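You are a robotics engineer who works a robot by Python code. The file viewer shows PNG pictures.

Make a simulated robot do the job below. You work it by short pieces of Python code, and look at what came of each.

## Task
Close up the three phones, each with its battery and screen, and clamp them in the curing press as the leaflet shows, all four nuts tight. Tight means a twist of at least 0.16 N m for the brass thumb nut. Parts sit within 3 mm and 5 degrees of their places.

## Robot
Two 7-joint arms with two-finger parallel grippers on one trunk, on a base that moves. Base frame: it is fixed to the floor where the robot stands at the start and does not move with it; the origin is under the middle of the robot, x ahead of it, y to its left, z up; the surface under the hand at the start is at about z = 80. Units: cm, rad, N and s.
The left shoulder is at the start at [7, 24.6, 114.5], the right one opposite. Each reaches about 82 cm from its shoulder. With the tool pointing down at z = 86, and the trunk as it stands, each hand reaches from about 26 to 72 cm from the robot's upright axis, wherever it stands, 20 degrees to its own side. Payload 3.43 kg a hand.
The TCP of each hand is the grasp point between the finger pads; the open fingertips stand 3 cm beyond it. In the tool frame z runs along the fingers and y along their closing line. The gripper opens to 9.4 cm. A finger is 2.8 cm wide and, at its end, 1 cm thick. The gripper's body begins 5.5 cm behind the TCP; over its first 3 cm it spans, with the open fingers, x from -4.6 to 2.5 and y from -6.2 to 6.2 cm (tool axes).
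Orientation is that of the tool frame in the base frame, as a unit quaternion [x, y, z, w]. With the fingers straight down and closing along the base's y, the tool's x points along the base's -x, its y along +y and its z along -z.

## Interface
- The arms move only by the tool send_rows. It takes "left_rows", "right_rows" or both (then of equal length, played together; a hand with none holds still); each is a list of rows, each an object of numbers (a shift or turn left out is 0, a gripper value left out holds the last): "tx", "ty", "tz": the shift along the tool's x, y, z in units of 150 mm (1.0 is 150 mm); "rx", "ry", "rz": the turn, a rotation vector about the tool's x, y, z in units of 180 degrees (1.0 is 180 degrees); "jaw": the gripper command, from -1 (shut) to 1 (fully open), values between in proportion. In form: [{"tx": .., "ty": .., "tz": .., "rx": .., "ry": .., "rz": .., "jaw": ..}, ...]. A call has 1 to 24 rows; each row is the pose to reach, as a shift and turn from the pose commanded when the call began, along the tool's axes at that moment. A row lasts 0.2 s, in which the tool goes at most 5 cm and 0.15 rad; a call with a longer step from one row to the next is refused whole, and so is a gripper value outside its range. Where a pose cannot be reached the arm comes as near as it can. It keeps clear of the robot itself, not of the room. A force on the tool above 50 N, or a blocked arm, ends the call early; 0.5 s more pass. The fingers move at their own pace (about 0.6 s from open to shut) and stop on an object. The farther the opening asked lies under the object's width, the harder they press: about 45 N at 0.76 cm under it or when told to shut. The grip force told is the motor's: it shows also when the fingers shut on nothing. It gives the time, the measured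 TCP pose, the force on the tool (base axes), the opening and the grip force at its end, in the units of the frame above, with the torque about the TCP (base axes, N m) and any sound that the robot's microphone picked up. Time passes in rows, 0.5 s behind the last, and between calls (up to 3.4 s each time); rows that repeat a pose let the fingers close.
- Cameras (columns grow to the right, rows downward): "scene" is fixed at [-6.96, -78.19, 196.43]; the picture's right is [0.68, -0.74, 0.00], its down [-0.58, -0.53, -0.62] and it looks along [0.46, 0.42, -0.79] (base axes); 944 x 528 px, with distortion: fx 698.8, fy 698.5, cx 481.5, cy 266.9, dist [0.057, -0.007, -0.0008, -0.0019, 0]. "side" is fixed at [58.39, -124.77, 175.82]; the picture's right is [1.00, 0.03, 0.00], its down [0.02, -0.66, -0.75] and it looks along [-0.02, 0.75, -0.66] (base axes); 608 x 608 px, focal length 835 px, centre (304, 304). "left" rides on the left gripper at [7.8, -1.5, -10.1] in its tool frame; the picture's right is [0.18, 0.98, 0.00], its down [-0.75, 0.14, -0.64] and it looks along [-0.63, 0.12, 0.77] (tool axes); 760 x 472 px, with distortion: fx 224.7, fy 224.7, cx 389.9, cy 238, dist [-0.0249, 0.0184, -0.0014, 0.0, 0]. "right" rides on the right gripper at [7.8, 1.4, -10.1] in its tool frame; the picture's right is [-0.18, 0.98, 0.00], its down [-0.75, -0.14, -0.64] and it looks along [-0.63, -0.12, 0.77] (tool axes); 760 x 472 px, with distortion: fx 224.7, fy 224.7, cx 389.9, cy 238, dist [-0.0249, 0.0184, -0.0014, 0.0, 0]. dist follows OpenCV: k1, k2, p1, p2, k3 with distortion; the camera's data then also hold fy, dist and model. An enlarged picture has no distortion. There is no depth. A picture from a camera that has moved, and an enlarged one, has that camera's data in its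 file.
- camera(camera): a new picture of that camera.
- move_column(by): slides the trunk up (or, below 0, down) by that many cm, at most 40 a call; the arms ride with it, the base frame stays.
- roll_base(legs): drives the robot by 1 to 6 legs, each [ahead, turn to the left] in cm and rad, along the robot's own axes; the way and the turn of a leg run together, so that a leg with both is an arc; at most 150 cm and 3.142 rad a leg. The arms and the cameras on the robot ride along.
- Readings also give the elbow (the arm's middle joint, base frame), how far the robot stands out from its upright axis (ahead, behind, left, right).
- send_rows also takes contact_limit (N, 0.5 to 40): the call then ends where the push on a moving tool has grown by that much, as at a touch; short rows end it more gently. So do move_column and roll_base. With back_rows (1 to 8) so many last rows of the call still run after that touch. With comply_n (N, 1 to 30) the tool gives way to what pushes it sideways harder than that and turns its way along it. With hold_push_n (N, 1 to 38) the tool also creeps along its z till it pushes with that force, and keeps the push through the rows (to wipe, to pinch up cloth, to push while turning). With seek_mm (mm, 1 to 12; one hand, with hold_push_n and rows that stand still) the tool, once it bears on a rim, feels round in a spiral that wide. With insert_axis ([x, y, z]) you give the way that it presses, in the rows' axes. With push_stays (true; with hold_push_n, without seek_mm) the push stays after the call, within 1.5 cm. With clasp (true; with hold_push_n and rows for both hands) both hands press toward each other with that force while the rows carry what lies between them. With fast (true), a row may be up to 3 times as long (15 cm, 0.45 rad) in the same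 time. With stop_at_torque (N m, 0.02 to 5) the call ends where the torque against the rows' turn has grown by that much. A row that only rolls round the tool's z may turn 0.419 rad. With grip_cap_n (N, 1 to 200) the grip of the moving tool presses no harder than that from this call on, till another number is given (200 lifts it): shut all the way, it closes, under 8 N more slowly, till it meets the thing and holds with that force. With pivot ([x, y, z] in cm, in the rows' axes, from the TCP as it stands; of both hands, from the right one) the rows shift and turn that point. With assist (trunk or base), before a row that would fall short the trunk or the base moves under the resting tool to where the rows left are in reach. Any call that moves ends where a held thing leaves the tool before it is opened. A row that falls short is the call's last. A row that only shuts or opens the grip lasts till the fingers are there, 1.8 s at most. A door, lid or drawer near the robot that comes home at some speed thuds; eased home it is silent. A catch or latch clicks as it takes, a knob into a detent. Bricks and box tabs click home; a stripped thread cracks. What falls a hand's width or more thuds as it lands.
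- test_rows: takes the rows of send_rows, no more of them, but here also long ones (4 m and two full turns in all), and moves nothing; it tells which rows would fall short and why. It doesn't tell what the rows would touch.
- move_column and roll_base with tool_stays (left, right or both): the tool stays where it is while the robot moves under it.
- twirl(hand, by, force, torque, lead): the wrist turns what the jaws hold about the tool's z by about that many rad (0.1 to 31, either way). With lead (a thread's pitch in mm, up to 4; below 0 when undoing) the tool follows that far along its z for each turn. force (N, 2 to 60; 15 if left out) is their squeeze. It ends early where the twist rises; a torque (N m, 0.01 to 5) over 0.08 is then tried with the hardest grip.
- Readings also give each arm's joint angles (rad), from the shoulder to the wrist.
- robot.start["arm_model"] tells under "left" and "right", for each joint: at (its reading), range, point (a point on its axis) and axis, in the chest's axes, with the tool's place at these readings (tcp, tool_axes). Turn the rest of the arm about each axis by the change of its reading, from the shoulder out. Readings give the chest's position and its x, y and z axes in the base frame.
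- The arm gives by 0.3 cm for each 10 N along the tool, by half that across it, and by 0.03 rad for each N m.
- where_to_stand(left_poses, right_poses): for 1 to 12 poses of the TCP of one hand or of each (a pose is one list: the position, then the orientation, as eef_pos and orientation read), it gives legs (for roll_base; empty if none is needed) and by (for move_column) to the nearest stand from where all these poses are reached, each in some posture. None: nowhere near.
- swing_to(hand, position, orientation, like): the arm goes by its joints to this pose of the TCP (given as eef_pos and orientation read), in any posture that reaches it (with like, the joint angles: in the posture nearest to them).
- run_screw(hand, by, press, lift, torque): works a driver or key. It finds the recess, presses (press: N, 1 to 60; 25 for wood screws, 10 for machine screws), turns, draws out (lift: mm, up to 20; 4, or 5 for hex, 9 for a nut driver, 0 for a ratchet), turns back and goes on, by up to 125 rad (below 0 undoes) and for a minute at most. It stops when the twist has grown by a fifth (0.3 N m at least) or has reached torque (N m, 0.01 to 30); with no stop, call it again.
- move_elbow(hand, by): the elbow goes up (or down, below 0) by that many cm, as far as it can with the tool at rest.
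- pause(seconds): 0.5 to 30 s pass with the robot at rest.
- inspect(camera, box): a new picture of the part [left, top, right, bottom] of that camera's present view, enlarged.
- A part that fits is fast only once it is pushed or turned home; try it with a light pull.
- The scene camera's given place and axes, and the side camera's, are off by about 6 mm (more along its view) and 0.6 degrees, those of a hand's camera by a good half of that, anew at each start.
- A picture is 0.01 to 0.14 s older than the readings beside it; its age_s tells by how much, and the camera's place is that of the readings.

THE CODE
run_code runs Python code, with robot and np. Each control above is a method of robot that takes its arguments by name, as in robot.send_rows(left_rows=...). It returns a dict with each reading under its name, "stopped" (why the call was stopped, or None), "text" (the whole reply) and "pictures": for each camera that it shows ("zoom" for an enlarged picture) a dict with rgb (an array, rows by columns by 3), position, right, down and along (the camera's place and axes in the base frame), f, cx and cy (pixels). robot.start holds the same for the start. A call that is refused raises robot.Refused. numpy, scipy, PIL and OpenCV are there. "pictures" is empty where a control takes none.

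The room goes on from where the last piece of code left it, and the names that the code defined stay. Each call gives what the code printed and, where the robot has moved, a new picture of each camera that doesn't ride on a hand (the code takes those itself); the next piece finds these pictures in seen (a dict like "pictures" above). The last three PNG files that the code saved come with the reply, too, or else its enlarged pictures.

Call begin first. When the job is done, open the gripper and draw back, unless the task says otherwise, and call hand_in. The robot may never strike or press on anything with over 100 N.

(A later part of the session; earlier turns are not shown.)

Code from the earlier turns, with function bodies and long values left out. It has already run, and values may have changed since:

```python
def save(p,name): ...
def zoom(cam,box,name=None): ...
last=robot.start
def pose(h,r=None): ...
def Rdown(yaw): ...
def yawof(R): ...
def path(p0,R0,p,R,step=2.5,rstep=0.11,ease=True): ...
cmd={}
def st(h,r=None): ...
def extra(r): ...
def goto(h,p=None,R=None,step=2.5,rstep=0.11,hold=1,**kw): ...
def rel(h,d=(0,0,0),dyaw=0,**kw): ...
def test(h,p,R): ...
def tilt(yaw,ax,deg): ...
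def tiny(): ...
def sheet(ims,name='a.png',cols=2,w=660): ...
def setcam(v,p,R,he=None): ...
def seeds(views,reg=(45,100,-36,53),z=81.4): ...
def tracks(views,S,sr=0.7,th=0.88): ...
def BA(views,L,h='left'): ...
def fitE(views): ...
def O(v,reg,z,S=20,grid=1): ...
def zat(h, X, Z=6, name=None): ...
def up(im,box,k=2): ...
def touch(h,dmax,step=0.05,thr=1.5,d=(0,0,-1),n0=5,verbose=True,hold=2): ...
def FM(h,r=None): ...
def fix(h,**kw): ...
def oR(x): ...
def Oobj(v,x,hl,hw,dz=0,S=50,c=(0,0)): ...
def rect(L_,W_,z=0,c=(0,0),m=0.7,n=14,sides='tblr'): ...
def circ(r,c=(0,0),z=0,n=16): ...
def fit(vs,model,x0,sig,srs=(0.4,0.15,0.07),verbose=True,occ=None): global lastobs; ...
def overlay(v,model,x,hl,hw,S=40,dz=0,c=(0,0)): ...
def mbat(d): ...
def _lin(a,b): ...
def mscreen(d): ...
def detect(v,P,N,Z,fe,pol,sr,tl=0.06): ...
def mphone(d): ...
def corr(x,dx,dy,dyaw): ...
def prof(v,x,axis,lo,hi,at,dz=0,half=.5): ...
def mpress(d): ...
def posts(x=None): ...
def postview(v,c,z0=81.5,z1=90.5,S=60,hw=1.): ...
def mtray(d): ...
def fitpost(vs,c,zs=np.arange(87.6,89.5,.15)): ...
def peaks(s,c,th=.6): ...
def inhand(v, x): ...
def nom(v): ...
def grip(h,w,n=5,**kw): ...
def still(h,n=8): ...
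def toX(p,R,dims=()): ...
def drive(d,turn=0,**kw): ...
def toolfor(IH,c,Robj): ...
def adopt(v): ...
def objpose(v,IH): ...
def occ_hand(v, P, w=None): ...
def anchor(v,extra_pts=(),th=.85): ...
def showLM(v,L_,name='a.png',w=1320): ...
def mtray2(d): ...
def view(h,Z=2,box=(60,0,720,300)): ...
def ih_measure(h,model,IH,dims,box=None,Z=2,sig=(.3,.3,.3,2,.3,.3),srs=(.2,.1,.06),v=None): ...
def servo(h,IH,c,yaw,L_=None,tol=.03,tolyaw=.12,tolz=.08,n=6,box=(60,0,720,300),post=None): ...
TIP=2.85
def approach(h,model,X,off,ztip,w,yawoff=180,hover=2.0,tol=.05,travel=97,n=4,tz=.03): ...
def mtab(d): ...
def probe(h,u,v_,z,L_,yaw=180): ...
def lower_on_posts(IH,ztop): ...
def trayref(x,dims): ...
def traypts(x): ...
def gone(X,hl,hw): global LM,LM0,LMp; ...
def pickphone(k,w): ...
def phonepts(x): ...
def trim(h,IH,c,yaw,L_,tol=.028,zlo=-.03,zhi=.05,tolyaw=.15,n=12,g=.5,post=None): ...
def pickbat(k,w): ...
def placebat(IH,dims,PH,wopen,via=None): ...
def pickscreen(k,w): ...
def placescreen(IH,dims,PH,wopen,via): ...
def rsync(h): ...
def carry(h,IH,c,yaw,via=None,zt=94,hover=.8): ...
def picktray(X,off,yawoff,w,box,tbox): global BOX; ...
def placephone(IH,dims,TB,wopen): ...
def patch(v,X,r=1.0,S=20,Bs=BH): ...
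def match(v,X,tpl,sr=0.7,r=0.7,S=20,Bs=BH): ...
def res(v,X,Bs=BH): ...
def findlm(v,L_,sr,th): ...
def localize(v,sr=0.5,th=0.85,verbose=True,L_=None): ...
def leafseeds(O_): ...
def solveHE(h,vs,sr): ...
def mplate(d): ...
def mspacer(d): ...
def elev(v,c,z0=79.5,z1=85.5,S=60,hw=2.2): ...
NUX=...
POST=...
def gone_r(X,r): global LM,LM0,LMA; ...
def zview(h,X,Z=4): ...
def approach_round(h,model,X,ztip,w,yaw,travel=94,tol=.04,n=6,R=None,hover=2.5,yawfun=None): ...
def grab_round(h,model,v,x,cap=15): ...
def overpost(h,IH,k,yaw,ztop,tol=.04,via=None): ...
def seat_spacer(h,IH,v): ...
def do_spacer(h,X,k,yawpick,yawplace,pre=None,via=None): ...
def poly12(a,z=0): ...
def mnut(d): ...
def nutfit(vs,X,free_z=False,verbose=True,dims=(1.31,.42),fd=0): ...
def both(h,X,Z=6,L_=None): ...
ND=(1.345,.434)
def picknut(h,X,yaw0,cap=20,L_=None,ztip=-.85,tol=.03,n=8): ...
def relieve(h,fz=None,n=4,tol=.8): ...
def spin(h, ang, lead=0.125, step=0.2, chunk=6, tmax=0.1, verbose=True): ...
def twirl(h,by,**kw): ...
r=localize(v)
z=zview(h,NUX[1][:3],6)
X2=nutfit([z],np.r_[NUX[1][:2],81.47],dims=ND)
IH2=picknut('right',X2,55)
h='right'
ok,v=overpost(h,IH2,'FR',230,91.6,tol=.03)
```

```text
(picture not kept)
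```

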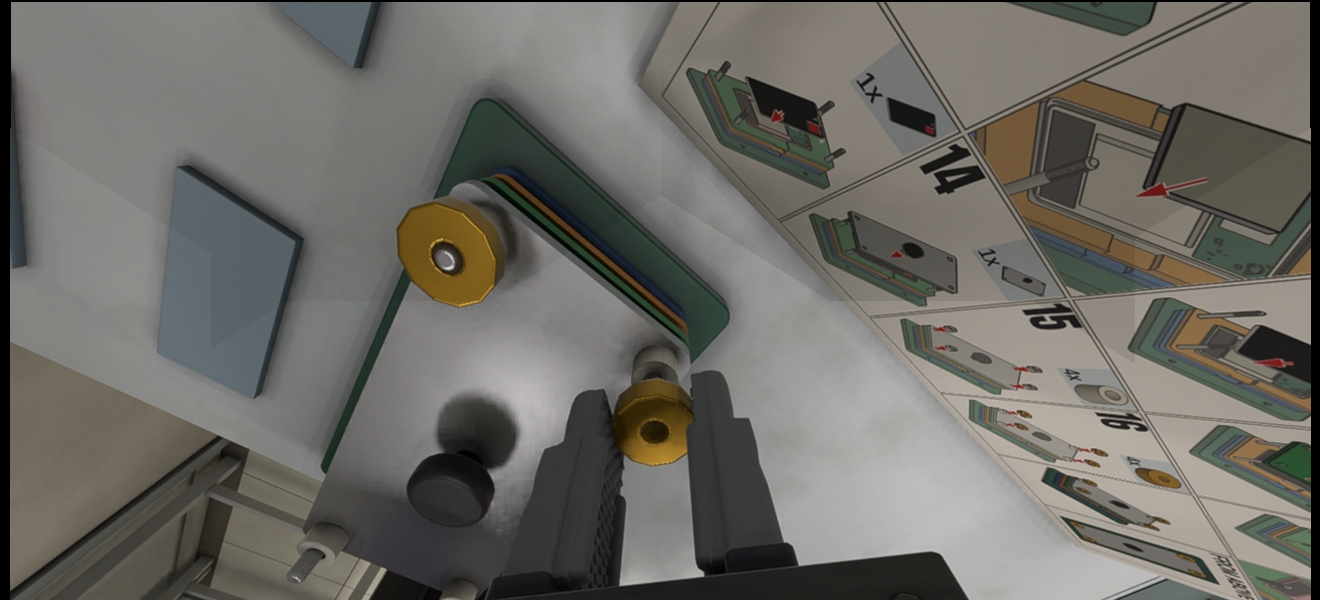

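```python
h='right'
hit,log=touch(h,1.5,0.06,2.5)
print(log.round(2))
v=view(h,2); localize(v); print(objpose(v,IH2).round(3))
relieve(h,3)
v=view(h,2); localize(v); print(objpose(v,IH2).round(3))
```

```text
F0 [-0.   -0.38 -0.56] [ 0.029 -0.034 -0.01 ]
[[92.44  0.12 -0.1   0.25 -0.02  0.05 -0.02]
 [92.38 -0.53 -0.05  0.79 -0.03  0.04  0.01]
 [92.32  0.19 -0.16  0.24 -0.05  0.03 -0.03]
 [92.26 -0.52 -0.11  0.37 -0.03  0.02 -0.2 ]
 [92.2  -0.56 -0.56  0.83 -0.    0.06 -0.22]
 [92.14  0.11 -0.03  3.27 -0.06  0.05 -0.24]]
[[93.58 -0.37  0.68 -0.02 -0.    0.02 -0.01]
 [93.52  0.22  0.75  0.53 -0.03  0.05  0.01]
 [93.46 -0.2   0.09  0.31 -0.03  0.01 -0.01]
 [93.4   0.08  0.32 -0.03  0.01  0.05  0.01]
 [93.34 -0.38  0.25 -0.35 -0.05  0.03  0.01]
 [93.28  0.17  0.23 -0.03 -0.06  0.03 -0.01]
 [93.22  0.03  0.64 -0.11 -0.04  0.05  0.  ]
 [93.16 -0.61 -0.35  1.99 -0.05  0.08  0.03]
 [93.1  -0.21 -0.53  0.79 -0.03  0.07 -0.02]
 [93.04 -0.13 -0.3   0.32 -0.05  0.07  0.04]
 [92.98 -0.31 -0.4   0.3  -0.09  0.08  0.01]
 [92.92 -0.37  0.03  0.15 -0.    0.02  0.  ]
 [92.86 -0.58 -0.22  0.42 -0.06  0.05 -0.01]
 [92.8  -0.69 -0.03  0.24  0.01  0.06 -0.01]
 [92.74 -0.18  0.22  0.3  -0.05  0.06  0.03]
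 [92.68 -0.67 -0.21  0.45 -0.06  0.06  0.  ]
 [92.62 -0.39 -0.32  0.22 -0.05  0.03  0.  ]
 [92.56 -0.69  0.09  0.24 -0.09  0.03  0.01]
 [92.5  -0.74 -0.42  0.11 -0.02  0.06 -0.03]
 [92.44  0.12 -0.1   0.25 -0.02  0.05 -0.02]
 [92.38 -0.53 -0.05  0.79 -0.03  0.04  0.01]
 [92.32  0.19 -0.16  0.24 -0.05  0.03 -0.03]
 [92.26 -0.52 -0.11  0.37 -0.03  0.02 -0.2 ]
 [92.2  -0.56 -0.56  0.83 -0.    0.06 -0.22]
 [92.14  0.11 -0.03  3.27 -0.06  0.05 -0.24]]
loc n 36 med px 0.17 dp [0.019 0.056 0.175] drot [ 0.01  0.   -0.04]
[68.854 -1.746 90.265 49.572 -0.02  -0.268]
  F [-0.3 -0.4  2.7] M [-0.04  0.01 -0.21]
loc n 36 med px 0.17 dp [0.019 0.056 0.175] drot [ 0.01  0.   -0.04]
[68.853 -1.745 90.266 49.576 -0.021 -0.267]
at 1373 s; pictures: scene, side, z.png
```

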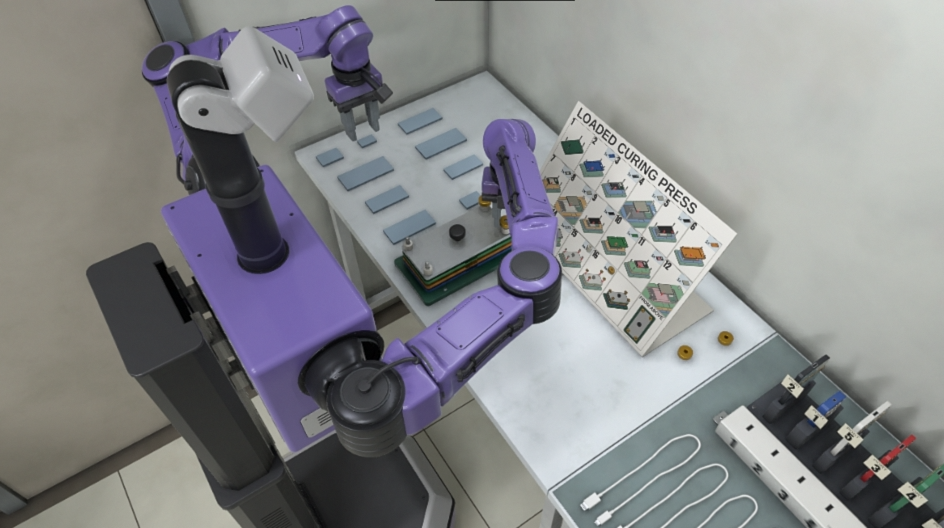

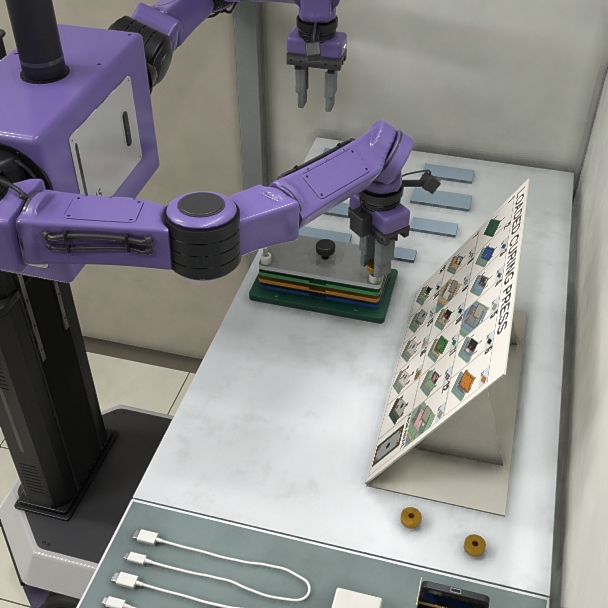

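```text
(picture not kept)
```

```python
h='right'
print(last['text'])
z=zview(h,[68.85,-1.7,90.3],5)
s=zoom('side',[345,235,405,295])
sheet([z['rgb'],s['rgb']],w=650)
```

```text
time_s: 1372.8
left_eef_pos: [56.16, 11.31, 105.91]
left_orientation: [-0.619, 0.785, 0.002, -0.001]
left_wrist_force: [-0.8, -0.4, -0.2]
left_mean force: [0.06, 0.12, 0.06]
left_moment: [0.03, -0.01, -0.03]
left_gripper_width: 3.95
left_gripper_force: 0.1
left_joint angles: [2.782, 1.553, 0.719, 2.25, 0.956, 2.332, -1.707]
left_elbow: [35.64, 36.0, 115.72]
right_eef_pos: [66.75, -17.7, 92.29]
right_orientation: [0.951, 0.31, 0.002, -0.001]
right_wrist_force: [-0.6, -0.3, 2.2]
right_mean force: [-0.4, -0.36, 2.66]
right_moment: [-0.04, 0.02, -0.21]
right_gripper_width: 2.54
right_gripper_force: 18.0
right_joint angles: [1.564, -0.054, 1.496, 1.075, -0.976, -1.808, -2.318]
right_elbow: [43.73, -41.79, 113.5]
right joints allow a turn about the tool's z of: [5.236, -0.698]
trunk travel left (down, up): [-72.0, 12.0]
robot x, y, heading: [12.9, -14.02, -0.241]
stands out: [61.4, 27.2, 60.3, 30.9]
chest position: [13.22, -13.78, 114.01]
chest axes: [[0.9715, -0.2372, 0.0002], [0.2372, 0.9715, 0.0], [-0.0002, 0.0001, 1.0]]
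at 1373 s; pictures: z.png, a.png
```

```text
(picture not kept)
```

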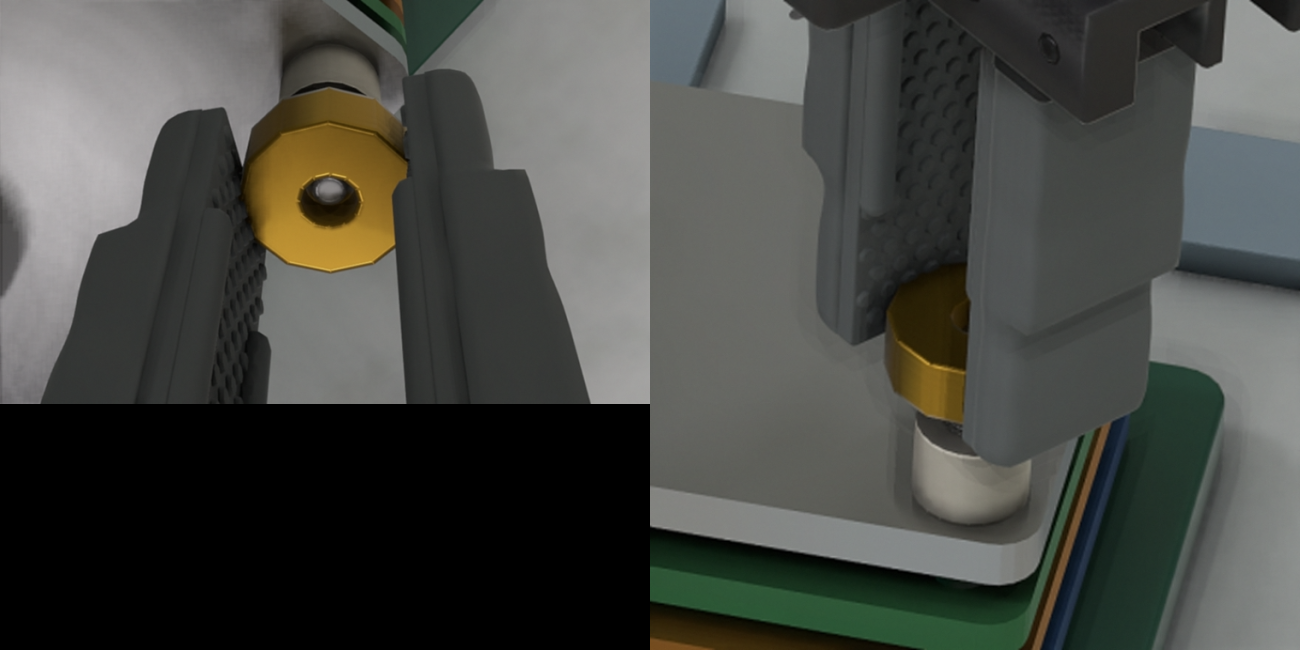

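```python
h='right'
z=zview(h,cmd[h][0]+cmd[h][1]@IH2[0],6)
x=nutfit([z],toX(z['tp']+z['tR']@IH2[0],np.eye(3)),dims=ND); print(inhand(z,x)[0].round(3),(x[3]-yawof(z['tR']))%30)
for i in range(8):
    rel(h,dyaw=-1.5,hold=4,quiet=True,check=False); F,M=FM(h)
    print(i,'yaw %.1f'%yawof(pose(h)[1]),F.round(1),M.round(2),last['right_gripper_width'])
z=zview(h,cmd[h][0]+cmd[h][1]@IH2[0],6)
x=nutfit([z],toX(z['tp']+z['tR']@IH2[0],np.eye(3)),dims=ND); print(inhand(z,x)[0].round(3),(x[3]-yawof(z['tR']))%30)
sheet([z['rgb'],overlay(z,mnut,x,2,2,100)],w=450)
```

```text
nut [68.846 -1.807 90.09  24.317  0.     0.     1.345  0.483] 0.014
[-0.029  0.038  2.05 ] 4.70831830464391
0 yaw -131.6 [ 0.3 -0.3  2.8] [ 0.05 -0.05  0.05] 2.52
1 yaw -133.0 [ 0.2 -0.6  2.9] [-0.02 -0.    0.02] 2.52
2 yaw -134.3 [ 0.2 -0.7  2.4] [-0.01 -0.    0.  ] 2.52
3 yaw -135.8 [ 0.1 -0.9  2.5] [-0.05  0.06  0.05] 2.52
4 yaw -137.3 [ 0.2 -0.4  2.6] [0.02 0.01 0.07] 2.52
5 yaw -138.8 [-0.2  0.1  2.7] [ 0.02 -0.01  0.04] 2.52
6 yaw -140.5 [ 0.  -0.2  2.6] [ 0.02  0.   -0.02] 2.52
7 yaw -142.1 [-0.2 -0.6  2.7] [ 0.01 -0.01  0.03] 2.52
nut [68.832 -1.823 90.09  13.791  0.     0.     1.345  0.486] 0.012
[-0.045  0.042  2.05 ] 5.9175128760196
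at 1382 s; pictures: scene, side, z.png, a.png
```

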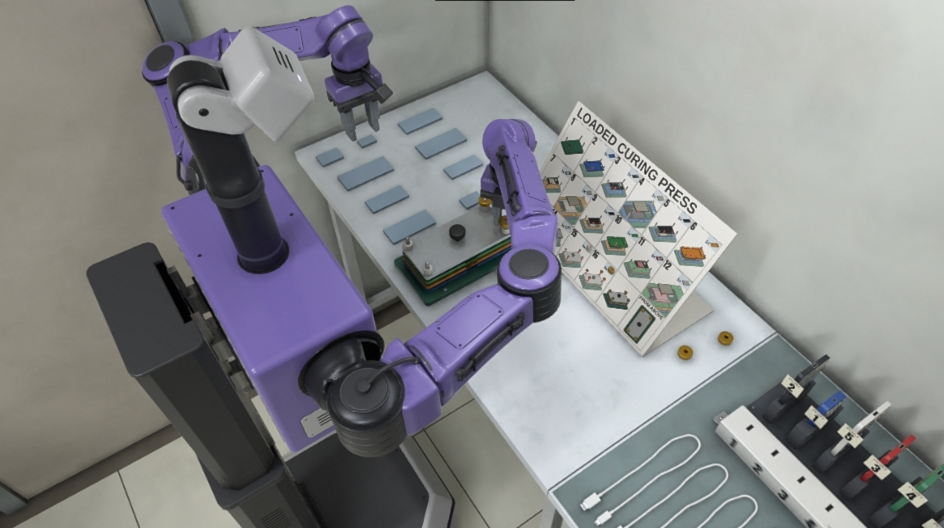

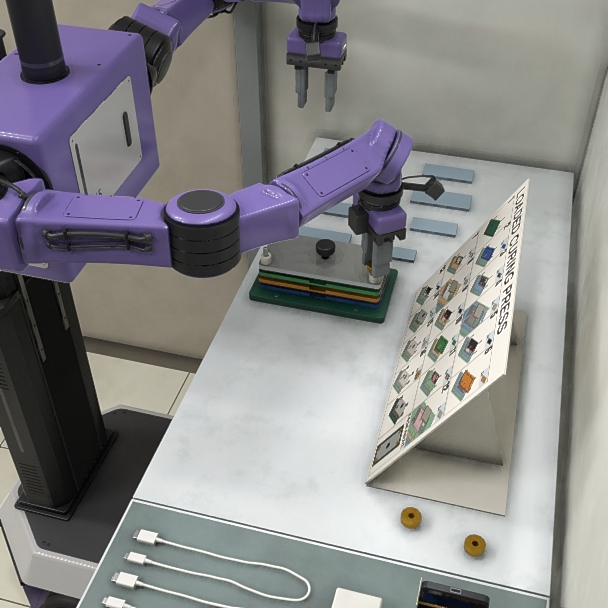

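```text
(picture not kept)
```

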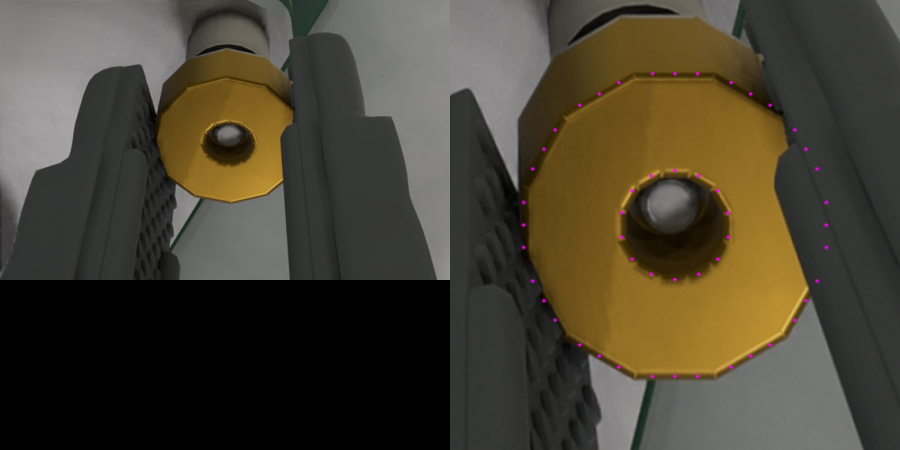

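```python
h='right'
r=spin(h,4.7)
z0=cmd[h][0][2]
rel(h,(0,0,.3),step=.1,hold=4,quiet=True,check=False); print('pull',FM(h))
relieve(h,0)
v=view(h,2); localize(v); print(objpose(v,IH2).round(3))
```

```text
1.2 z 92.25 F [ 0.4 -1.1  3.7] M [-0.12 -0.02  0.03] q7 -0.988 None
  2.4 z 92.26 F [-1.3 -2.1  2.7] M [-0.04  0.01  0.02] q7 0.106 None
  3.6 z 92.23 F [-1.  -1.9  3. ] M [-0.12  0.11  0.01] q7 1.176 None
  4.7 z 92.17 F [-2.3 -0.2  3.1] M [-0.01 -0.    0.  ] q7 2.159 None
pull (array([-2.46640407,  0.54940964, -4.67      ]), array([-0.00233445,  0.0097237 ,  0.03      ]))
  F [-0.7 -0.6  0.2] M [-0.06  0.06 -0.01]
loc n 4 med px 0.02 dp [0.045 0.06  0.151] drot [ 0.01 -0.   -0.01]
[ 68.851  -1.721  90.148 128.623  -0.201   0.031]
at 1397 s; pictures: scene, side, z.png
```

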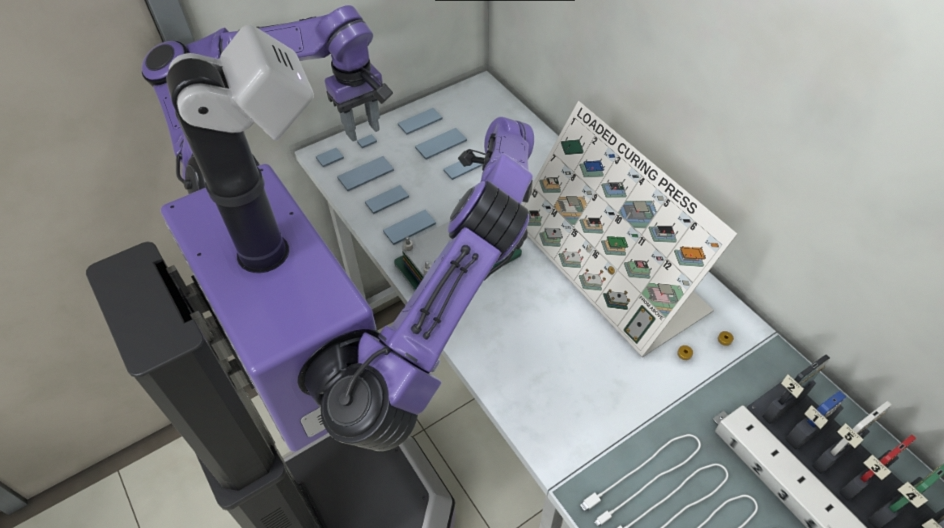

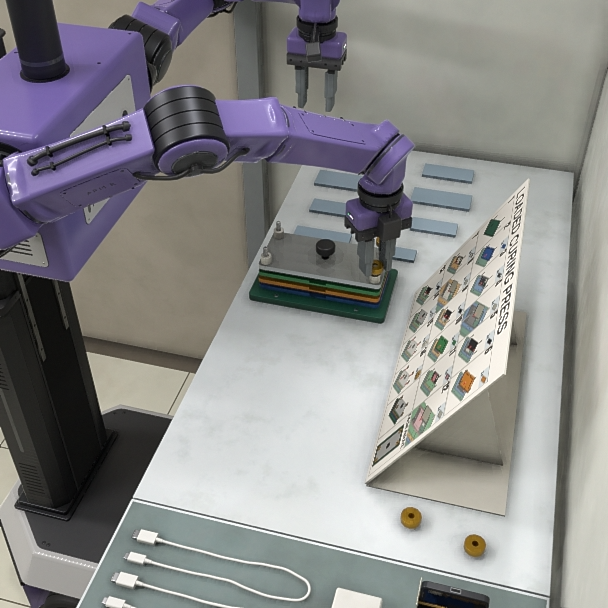

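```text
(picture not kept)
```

```python
h='right'
r=twirl(h,25,force=15,torque=.08,lead=1.25)
print(r['text'][:600])
s=zoom('side',[345,225,415,295],'a.png')
```

```text
+ {'fingers rolled': 11.868, 'strokes': 9}
r t1460 cmd [68.83 -1.68 91.77] err [0. 0. 0.] yaw 169.12 tilt [0.55 0.82] F [-0.1  1.3  0.1] M [-0.01 -0.    0.02] w 3.94 g 0.0 elb [ 52. -31. 113.] q [ 1.53 -0.04  1.52  1.09 -1.02 -1.81 -1.26] 
time_s: 1460.5
left_eef_pos: [56.26, 11.25, 105.97]
left_orientation: [-0.619, 0.785, 0.002, -0.001]
left_wrist_force: [-0.1, -0.3, 0.4]
left_mean force: [0.06, 0.08, 0.15]
left_moment: [0.04, 0.0, -0.01]
left_gripper_width: 3.95
left_gripper_force: 0.0
left_joint angles: [2.78, 1.557, 0.717, 2.253, 0.953, 2.33, -1.705]
left_elbow: [35.38, 36.12, 115.72]
right_eef_pos: [66.54, -17.7, 91.77]
right_orientation: [0.977, -0.211, 0.005, -0.007]
right_wrist_force: [0.2, 1.3, 0.1]
right_mean force: [0.32, -0.02, 0.17]
right_moment: [-0.01, 0.0, 0.02]
right_gripper_width: 3.94
right_gripper_force: 0.0
at 1461 s; pictures: scene, side, a.png
```

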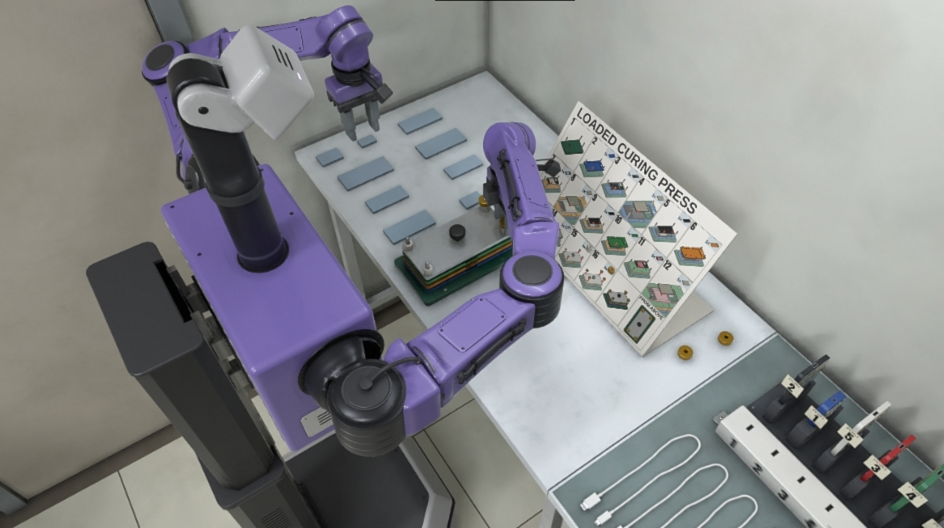

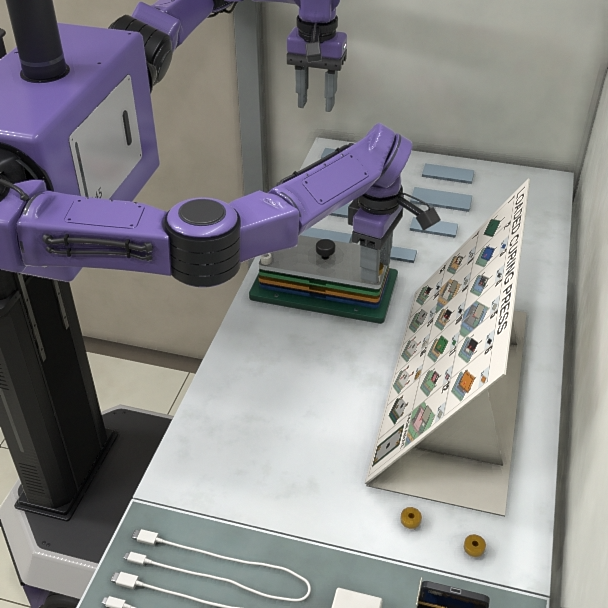

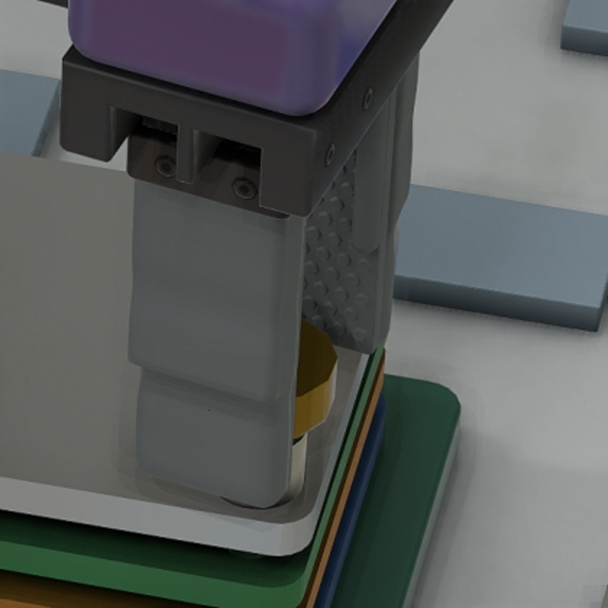

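```python
h='right'
print(r['text'][600:])
r=twirl(h,14,force=15,torque=.08,lead=1.25)
print([l for l in r['text'].split('\n')][-6:])
v=view(h,2); localize(v); z=zview(h,[68.85,-1.7,89.8],6); setcam(z,v['tp'],v['tR'])
x=nutfit([z],np.r_[POST['FR'],89.8],free_z=True,dims=ND)
save(z,'a.png')
```

```text
right_joint angles: [1.529, -0.042, 1.525, 1.089, -1.025, -1.806, -1.258]
right_elbow: [42.94, -41.83, 112.7]
trunk travel left (down, up): [-72.4, 11.6]
robot x, y, heading: [12.9, -14.02, -0.241]
stands out: [62.7, 27.2, 60.3, 30.9]
chest position: [13.26, -13.74, 114.05]
chest axes: [[0.9715, -0.2371, -0.0001], [0.2371, 0.9715, -0.0002], [0.0002, 0.0002, 1.0]]
fingers rolled: 11.868
strokes: 9
  + {'fingers rolled': 7.871, 'strokes': 8}
r t1503 cmd [68.91 -1.52 91.25] err [0. 0. 0.] yaw 55.70 tilt [1.1  0.62] F [ 0.4 -0.2  0.5] M [-0.03  0.01 -0.05] w 3.96 g 0.0 elb [ 52. -30. 116.] q [ 1.7  -0.07  1.28  1.1  -0.84 -1.61  0.63] STOP:the twist at the wrist rose to the torque asked for
['stands out: [58.0, 27.2, 60.3, 30.9]', 'chest position: [13.3, -13.82, 113.55]', 'chest axes: [[0.9715, -0.2371, -0.0001], [0.2371, 0.9715, -0.0002], [0.0002, 0.0002, 1.0]]', 'fingers rolled: 7.871', 'strokes: 8', 'stopped: the twist at the wrist rose to the torque asked for']
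loc n 28 med px 0.34 dp [ 0.002 -0.181  0.196] drot [0.12 0.04 0.03]
nut [68.803 -1.78  89.904  1.784  0.     0.     1.345  0.43 ] 0.001
at 1503 s; pictures: scene, side, z.png, a.png
```

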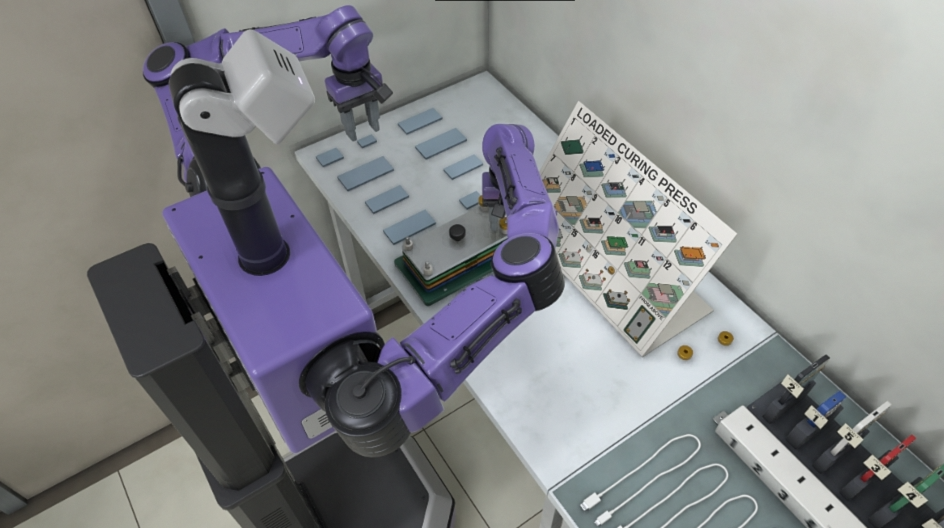

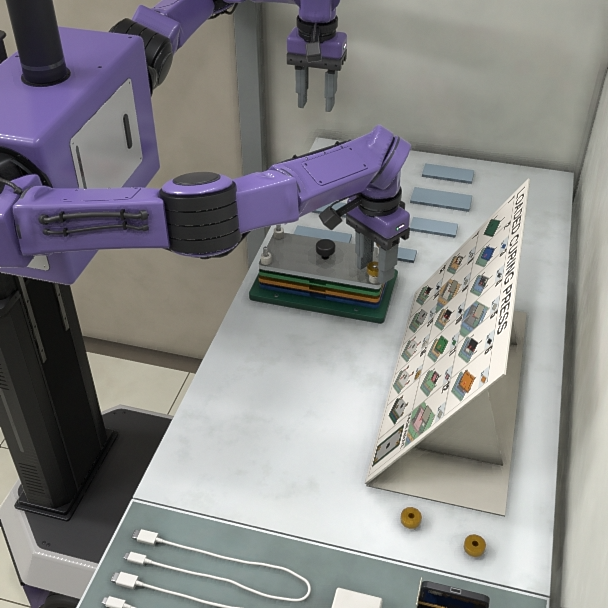

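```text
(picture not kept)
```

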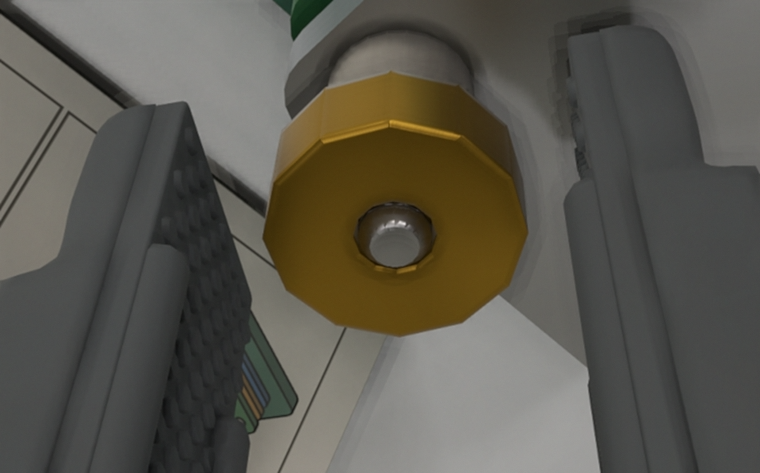

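```python
h='right'
goto(h,[68.85,-1.7,97],Rdown(55.7),step=1.2,quiet=True)
goto(h,[64,-25,98],30,quiet=True)
goto(h,[74,-46,93],10,hold=3); rsync(h)
def boxpts(x0,x1,y0,y1,z0,z1,s=.7):
    g=np.meshgrid(*[np.linspace(a,b,max(2,int((b-a)/s)+1)) for a,b in ((x0,x1),(y0,y1),(z0,z1))]); return np.stack([a.ravel() for a in g],1)
cyl=np.array([[5.5*np.cos(a),5.5*np.sin(a),zz] for a in np.linspace(0,6.28,30) for zz in np.arange(-28,-8,1.)])
GP=np.vstack([boxpts(-1.4,1.4,-3.5,3.5,-5.5,2.85),boxpts(-4.8,2.5,-6.2,6.2,-8.5,-5.4),boxpts(2,10.8,-1.5,4,-13,-8),cyl])
from scipy.spatial import cKDTree
LP=np.array([[75+15.7*t,vv,80.5+26.2*t] for t in np.linspace(0,1,70) for vv in np.arange(-37.7,-20,.5)]+[[uu,-37.7,80.3] for uu in np.arange(75,96,.5)]+[[90.7+dd,-37.7,zz] for zz in np.arange(80,106.7,.5) for dd in (-3,0,2)])
RP=np.vstack([boxpts(85.5,93,-62,-57,80,96.3),boxpts(70,95,-62,-55.8,80,84.5),boxpts(102,103,-60,-30,80,115,1)])
KL,KR=cKDTree(LP),cKDTree(RP)
def clear(X,yaw,tl,up=0):
    R=tilt(yaw,'y',tl); p=np.r_[X[:2],80.77+up]-R[:,2]*TIP; P=GP@R.T+p
    return KL.query(P)[0].min(),KR.query(P)[0].min()
print(tilt(90,'y',15)[:,2],tilt(90,'y',-15)[:,2])
for nm,X in (('n3',NUX[2]),('n4',[91,-43.9])):
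    for yaw in (0,15,30,45,60,75,90):
        print(nm,yaw,[ (tl,np.min([clear(X,yaw,tl,u_) for u_ in (0,2,5)],0).round(1).tolist()) for tl in (-25,-20,-15,-10,0)])
v=view(h,2); localize(v); save(v,'a.png')
```

```text
r t1511 cmd [ 74. -46.  93.] err [-0.12 -0.11  0.18] yaw 10.18 tilt [-0.01  0.58] F [ 0.   0.4 -0.2] M [ 0.01  0.03 -0.03] w 3.96 g 0.0 elb [ 42. -56. 118.] q [ 1.86  0.9   1.1   1.36 -0.84 -1.65  0.71] 
[-0.         -0.25881905 -0.96592583] [ 0.          0.25881905 -0.96592583]
n3 0 [(-25, [0.0, 8.2]), (-20, [0.1, 8.4]), (-15, [0.0, 8.5]), (-10, [0.1, 8.7]), (0, [0.1, 8.9])]
n3 15 [(-25, [0.1, 7.0]), (-20, [0.1, 7.3]), (-15, [0.1, 7.7]), (-10, [0.1, 8.0]), (0, [0.1, 8.6])]
n3 30 [(-25, [0.2, 5.7]), (-20, [0.2, 6.4]), (-15, [0.1, 7.2]), (-10, [0.1, 7.7]), (0, [0.1, 8.6])]
n3 45 [(-25, [0.9, 3.1]), (-20, [0.2, 4.1]), (-15, [0.1, 5.3]), (-10, [0.1, 6.5]), (0, [0.1, 8.8])]
n3 60 [(-25, [1.7, 1.7]), (-20, [1.1, 3.0]), (-15, [0.4, 4.3]), (-10, [0.2, 5.6]), (0, [0.1, 8.1])]
n3 75 [(-25, [2.2, 1.5]), (-20, [1.9, 2.8]), (-15, [1.1, 4.0]), (-10, [0.4, 5.3]), (0, [0.1, 6.2])]
n3 90 [(-25, [2.9, 1.6]), (-20, [2.5, 1.6]), (-15, [1.7, 1.7]), (-10, [0.9, 2.4]), (0, [0.1, 4.6])]
n4 0 [(-25, [0.2, 6.3]), (-20, [0.1, 6.5]), (-15, [0.0, 6.7]), (-10, [0.1, 6.9]), (0, [0.0, 5.6])]
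n4 15 [(-25, [0.5, 5.2]), (-20, [0.2, 5.5]), (-15, [0.2, 5.7]), (-10, [0.1, 6.0]), (0, [0.1, 4.8])]
n4 30 [(-25, [0.8, 3.7]), (-20, [0.8, 4.6]), (-15, [0.3, 5.1]), (-10, [0.1, 5.1]), (0, [0.2, 3.7])]
n4 45 [(-25, [1.3, 1.7]), (-20, [0.7, 3.0]), (-15, [0.5, 3.9]), (-10, [0.5, 3.9]), (0, [0.2, 3.2])]
n4 60 [(-25, [2.9, 0.3]), (-20, [2.1, 0.3]), (-15, [1.2, 0.3]), (-10, [0.5, 0.8]), (0, [0.4, 3.0])]
n4 75 [(-25, [3.9, 0.1]), (-20, [3.3, 0.0]), (-15, [2.6, 0.2]), (-10, [1.9, 0.3]), (0, [0.3, 2.3])]
n4 90 [(-25, [4.9, 0.0]), (-20, [4.5, 0.1]), (-15, [3.7, 0.0]), (-10, [2.9, 0.2]), (0, [0.8, 2.3])]
loc n 29 med px 0.15 dp [ 0.12 -0.16 -0.04] drot [-0.11  0.    0.01]
at 1511 s; pictures: scene, side, z.png, a.png
```

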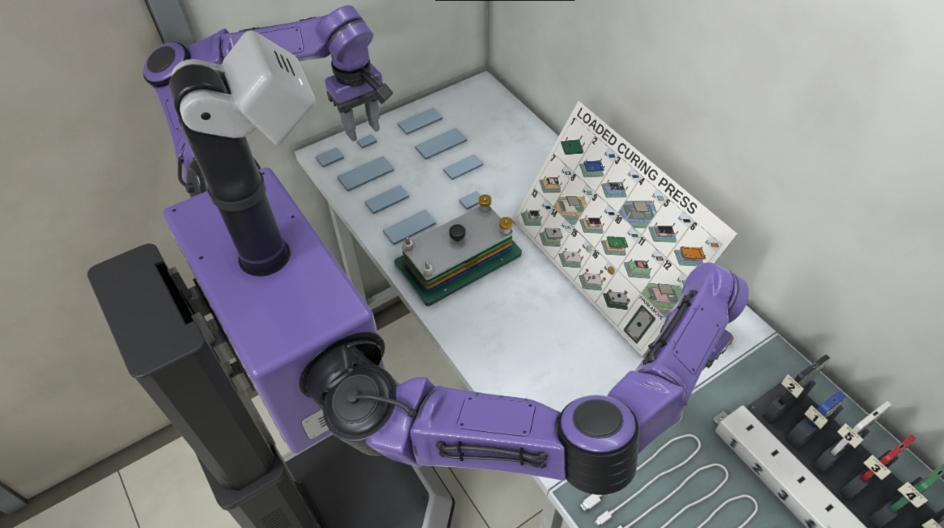

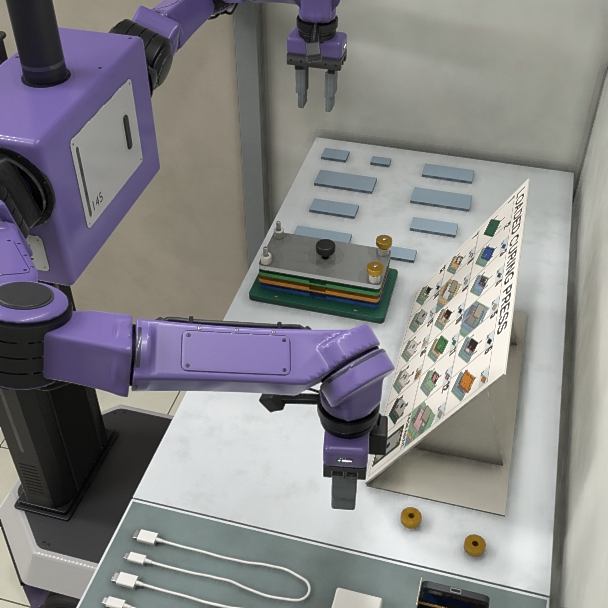

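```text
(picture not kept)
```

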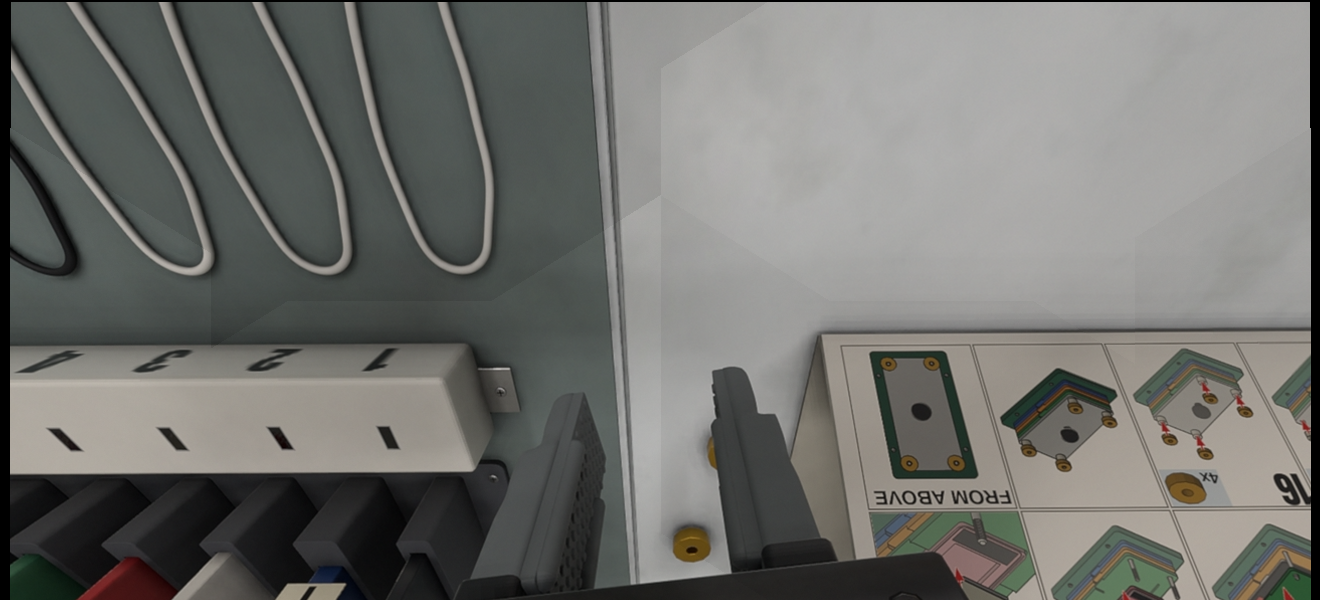

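```python
a=zoom('side',[250,370,410,530]); b=zoom('side',[270,0,390,120]); c=zoom('side',[350,388,570,608])
sheet([a['rgb'],b['rgb'],c['rgb']],w=600)
```

```text
at 1511 s; pictures: a.png
```

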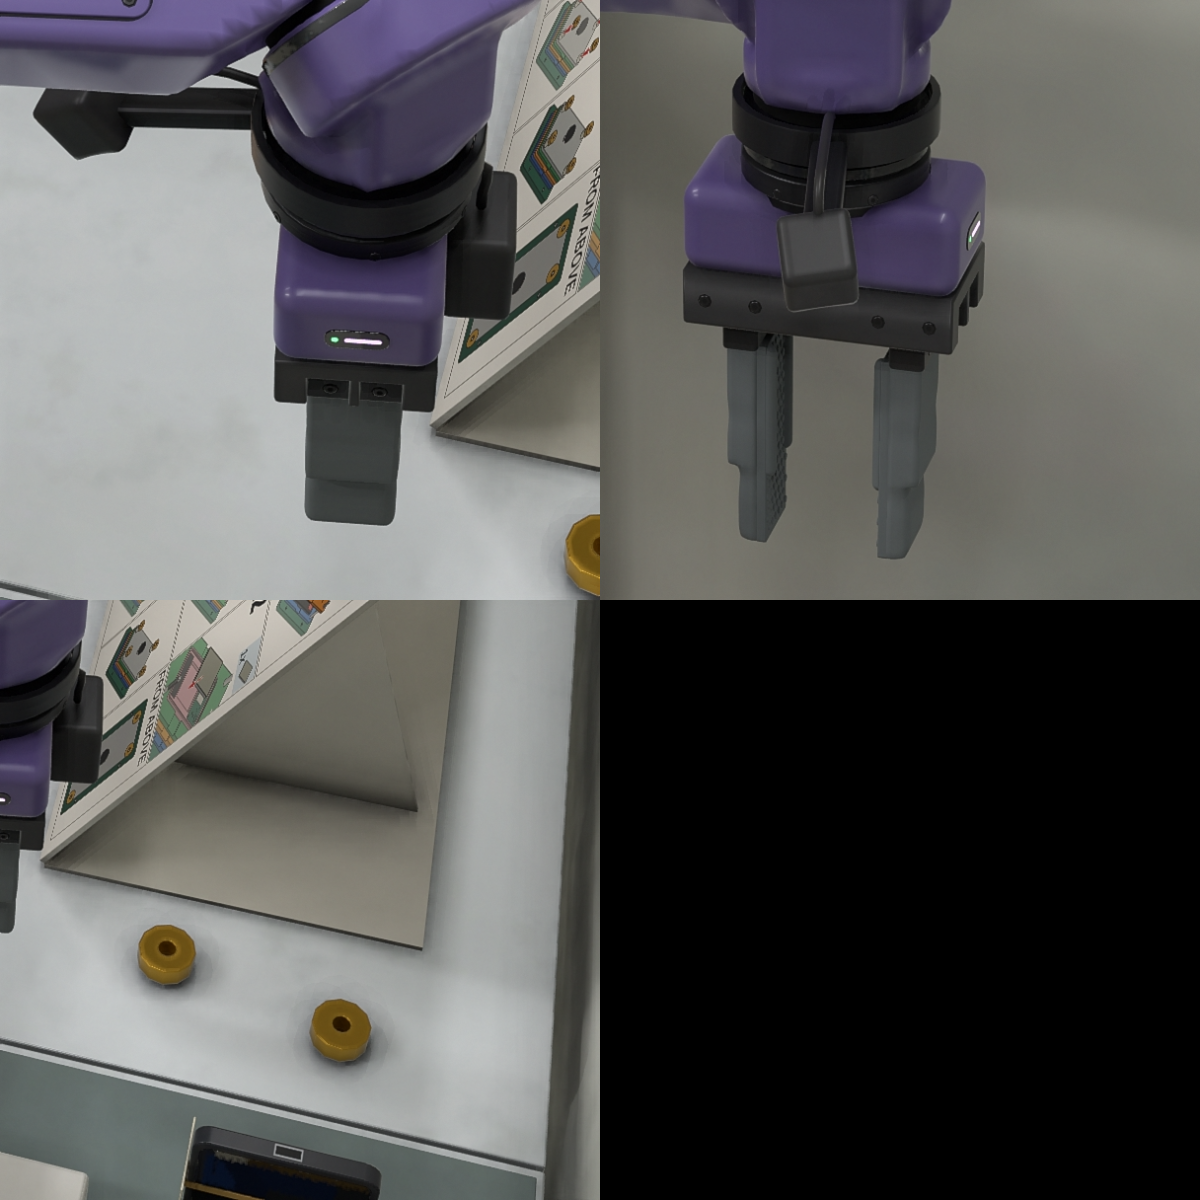

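```python
cyl1=np.array([[4*np.cos(a),4*np.sin(a),zz] for a in np.linspace(0,6.28,30) for zz in np.arange(-15,-10,1.)])
cyl2=np.array([[5.5*np.cos(a),5.5*np.sin(a),zz] for a in np.linspace(0,6.28,30) for zz in np.arange(-28,-15,1.)])
GP=np.vstack([boxpts(-1.4,1.4,-3.5,3.5,-5.5,2.85),boxpts(-2.5,2.5,-6.2,6.2,-11,-5.4),boxpts(-4.8,-2,-2.5,2.5,-13,-5.4),boxpts(2,10.8,-.5,3.5,-14,-9),cyl1,cyl2])
LP=np.array([[75+15.7*t,vv,80.5+26.2*t] for t in np.linspace(0,1,70) for vv in np.arange(-37.7,-20,.5)]+[[uu,-37.7,80.3] for uu in np.arange(75,94,.5)]); KL=cKDTree(LP)
for nm,X in (('n3',NUX[2]),('n4',[91,-43.9])):
    for yaw in (15,30,45,60,75,90):
        print(nm,yaw,[ (tl,np.min([clear(X,yaw,tl,u_) for u_ in (0,2,5,10,15)],0).round(1).tolist()) for tl in (-25,-20,-15,-10,0)])
R=tilt(70,'y',-20); print(test('right',np.r_[NUX[2][:2],80.77]-R[:,2]*TIP,R))
R=tilt(45,'y',-20); print(test('right',np.r_[91,-43.9,80.77]-R[:,2]*TIP,R))
tiny()
```

```text
n3 15 [(-25, [0.3, 7.0]), (-20, [0.2, 7.3]), (-15, [0.1, 7.7]), (-10, [0.1, 8.0]), (0, [0.1, 8.6])]
n3 30 [(-25, [0.5, 6.3]), (-20, [0.6, 6.8]), (-15, [0.2, 7.3]), (-10, [0.1, 7.7]), (0, [0.1, 8.6])]
n3 45 [(-25, [1.0, 4.0]), (-20, [0.9, 5.1]), (-15, [0.8, 6.4]), (-10, [0.3, 7.6]), (0, [0.1, 9.0])]
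n3 60 [(-25, [1.7, 2.6]), (-20, [1.5, 4.0]), (-15, [0.8, 5.3]), (-10, [0.2, 6.6]), (0, [0.2, 9.2])]
n3 75 [(-25, [2.2, 2.5]), (-20, [1.9, 3.7]), (-15, [1.1, 5.0]), (-10, [0.5, 6.3]), (0, [0.1, 7.1])]
n3 90 [(-25, [2.9, 2.3]), (-20, [2.5, 2.6]), (-15, [1.7, 2.6]), (-10, [0.9, 3.0]), (0, [0.1, 5.1])]
n4 15 [(-25, [0.8, 5.1]), (-20, [0.5, 5.3]), (-15, [0.3, 5.6]), (-10, [0.2, 5.9]), (0, [0.2, 5.5])]
n4 30 [(-25, [1.5, 3.7]), (-20, [1.3, 4.2]), (-15, [1.0, 4.7]), (-10, [0.5, 5.3]), (0, [0.2, 5.5])]
n4 45 [(-25, [2.7, 2.2]), (-20, [2.2, 3.4]), (-15, [1.7, 4.5]), (-10, [1.3, 4.9]), (0, [0.2, 4.9])]
n4 60 [(-25, [3.5, 0.9]), (-20, [3.4, 1.3]), (-15, [2.8, 1.3]), (-10, [2.2, 1.4]), (0, [0.7, 3.5])]
n4 75 [(-25, [4.2, 0.1]), (-20, [4.0, 0.0]), (-15, [3.2, 0.0]), (-10, [2.4, 0.2]), (0, [0.7, 2.5])]
n4 90 [(-25, [5.0, 0.0]), (-20, [4.5, 0.1]), (-15, [3.7, 0.1]), (-10, [2.9, 0.1]), (0, [0.8, 2.3])]
every row is in reach
right hand would fall short: row 1 (row 1: the arm is stretched; short by 3.6 cm and 0.122 rad; no clear posture reaches the last pose from here; it does with the base 10.0 cm ahead and 0.0 to the left; with assist the robot looks for a place from which the rows are in reach)
at 1511 s; pictures: scene, side, z.png
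```

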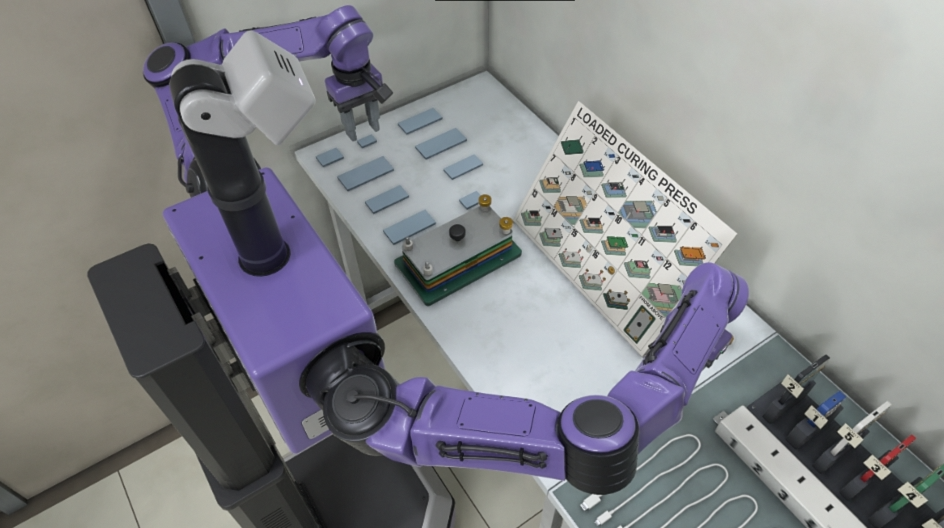

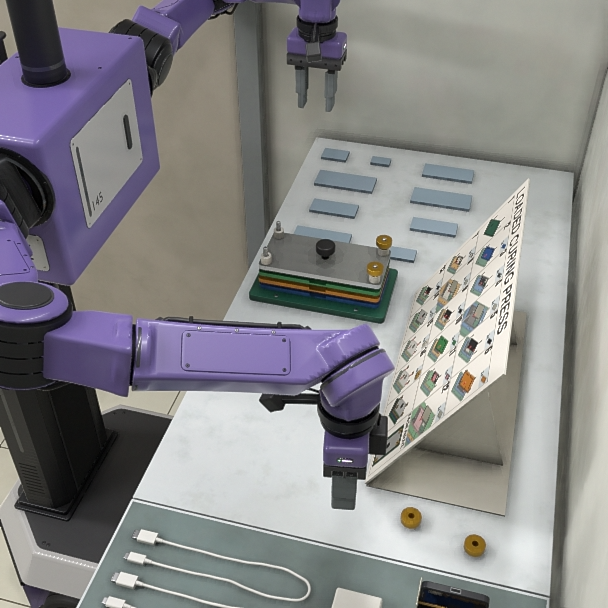

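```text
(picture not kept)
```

```python
h='right'
def pclear(p,R):
    P=GP@R.T+np.array(p); return KL.query(P)[0].min(),KR.query(P)[0].min()
def sgo(h,p,R,mn=1.4,**kw):
    c=np.min([pclear(a,b) for a,b in path(*cmd[h],np.array(p,float),R,1.5,.08)],0); print('  clear',c.round(1)); assert c.min()>mn
    return goto(h,p,R,**kw)
sgo(h,[62,-45,98],Rdown(45),quiet=True)
drive(10); rsync(h); rsync('left'); cmd['left']=(cmd['left'][0],Rdown(90))
R3=tilt(80,'y',-20)
sgo(h,[72,-43,97],R3,quiet=True); rsync(h)
sgo(h,np.r_[NUX[2][:2],86.5]-R3[:,2]*TIP+[0,-.7,0],R3,hold=3,step=1.5); rsync(h)
v=view(h,2); r=localize(v)
z=zview(h,NUX[2][:3],6)
if r is not None: setcam(z,v['tp'],v['tR'])
X3=nutfit([z],np.r_[NUX[2][:2],81.47],dims=ND)
sheet([v['rgb'],overlay(z,mnut,X3,2,2,100)],w=650)
```

```text
clear [7.5 8.5]
None
robot [ 25.93 -10.38] hd -0.5 chest z 113.5 [51.6, 27.2, 60.3, 58.7]
  clear [ 7.6 12.9]
  clear [3. 5.]
r t1520 cmd [ 82.24 -43.52  89.18] err [-0.08  0.08 -0.06] yaw 79.84 tilt [ 3.53 18.87] F [ 1.  -0.2 -0.4] M [ 0.   -0.02  0.01] w 3.96 g 0.1 elb [ 50. -59. 115.] q [ 1.7   1.05  1.2   1.45 -0.77 -1.37 -0.74] 
few landmarks 0
nut [ 82.347 -41.756  81.47   18.32    0.      0.      1.345   0.426] 0.008
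at 1520 s; pictures: scene, side, z.png, a.png
```

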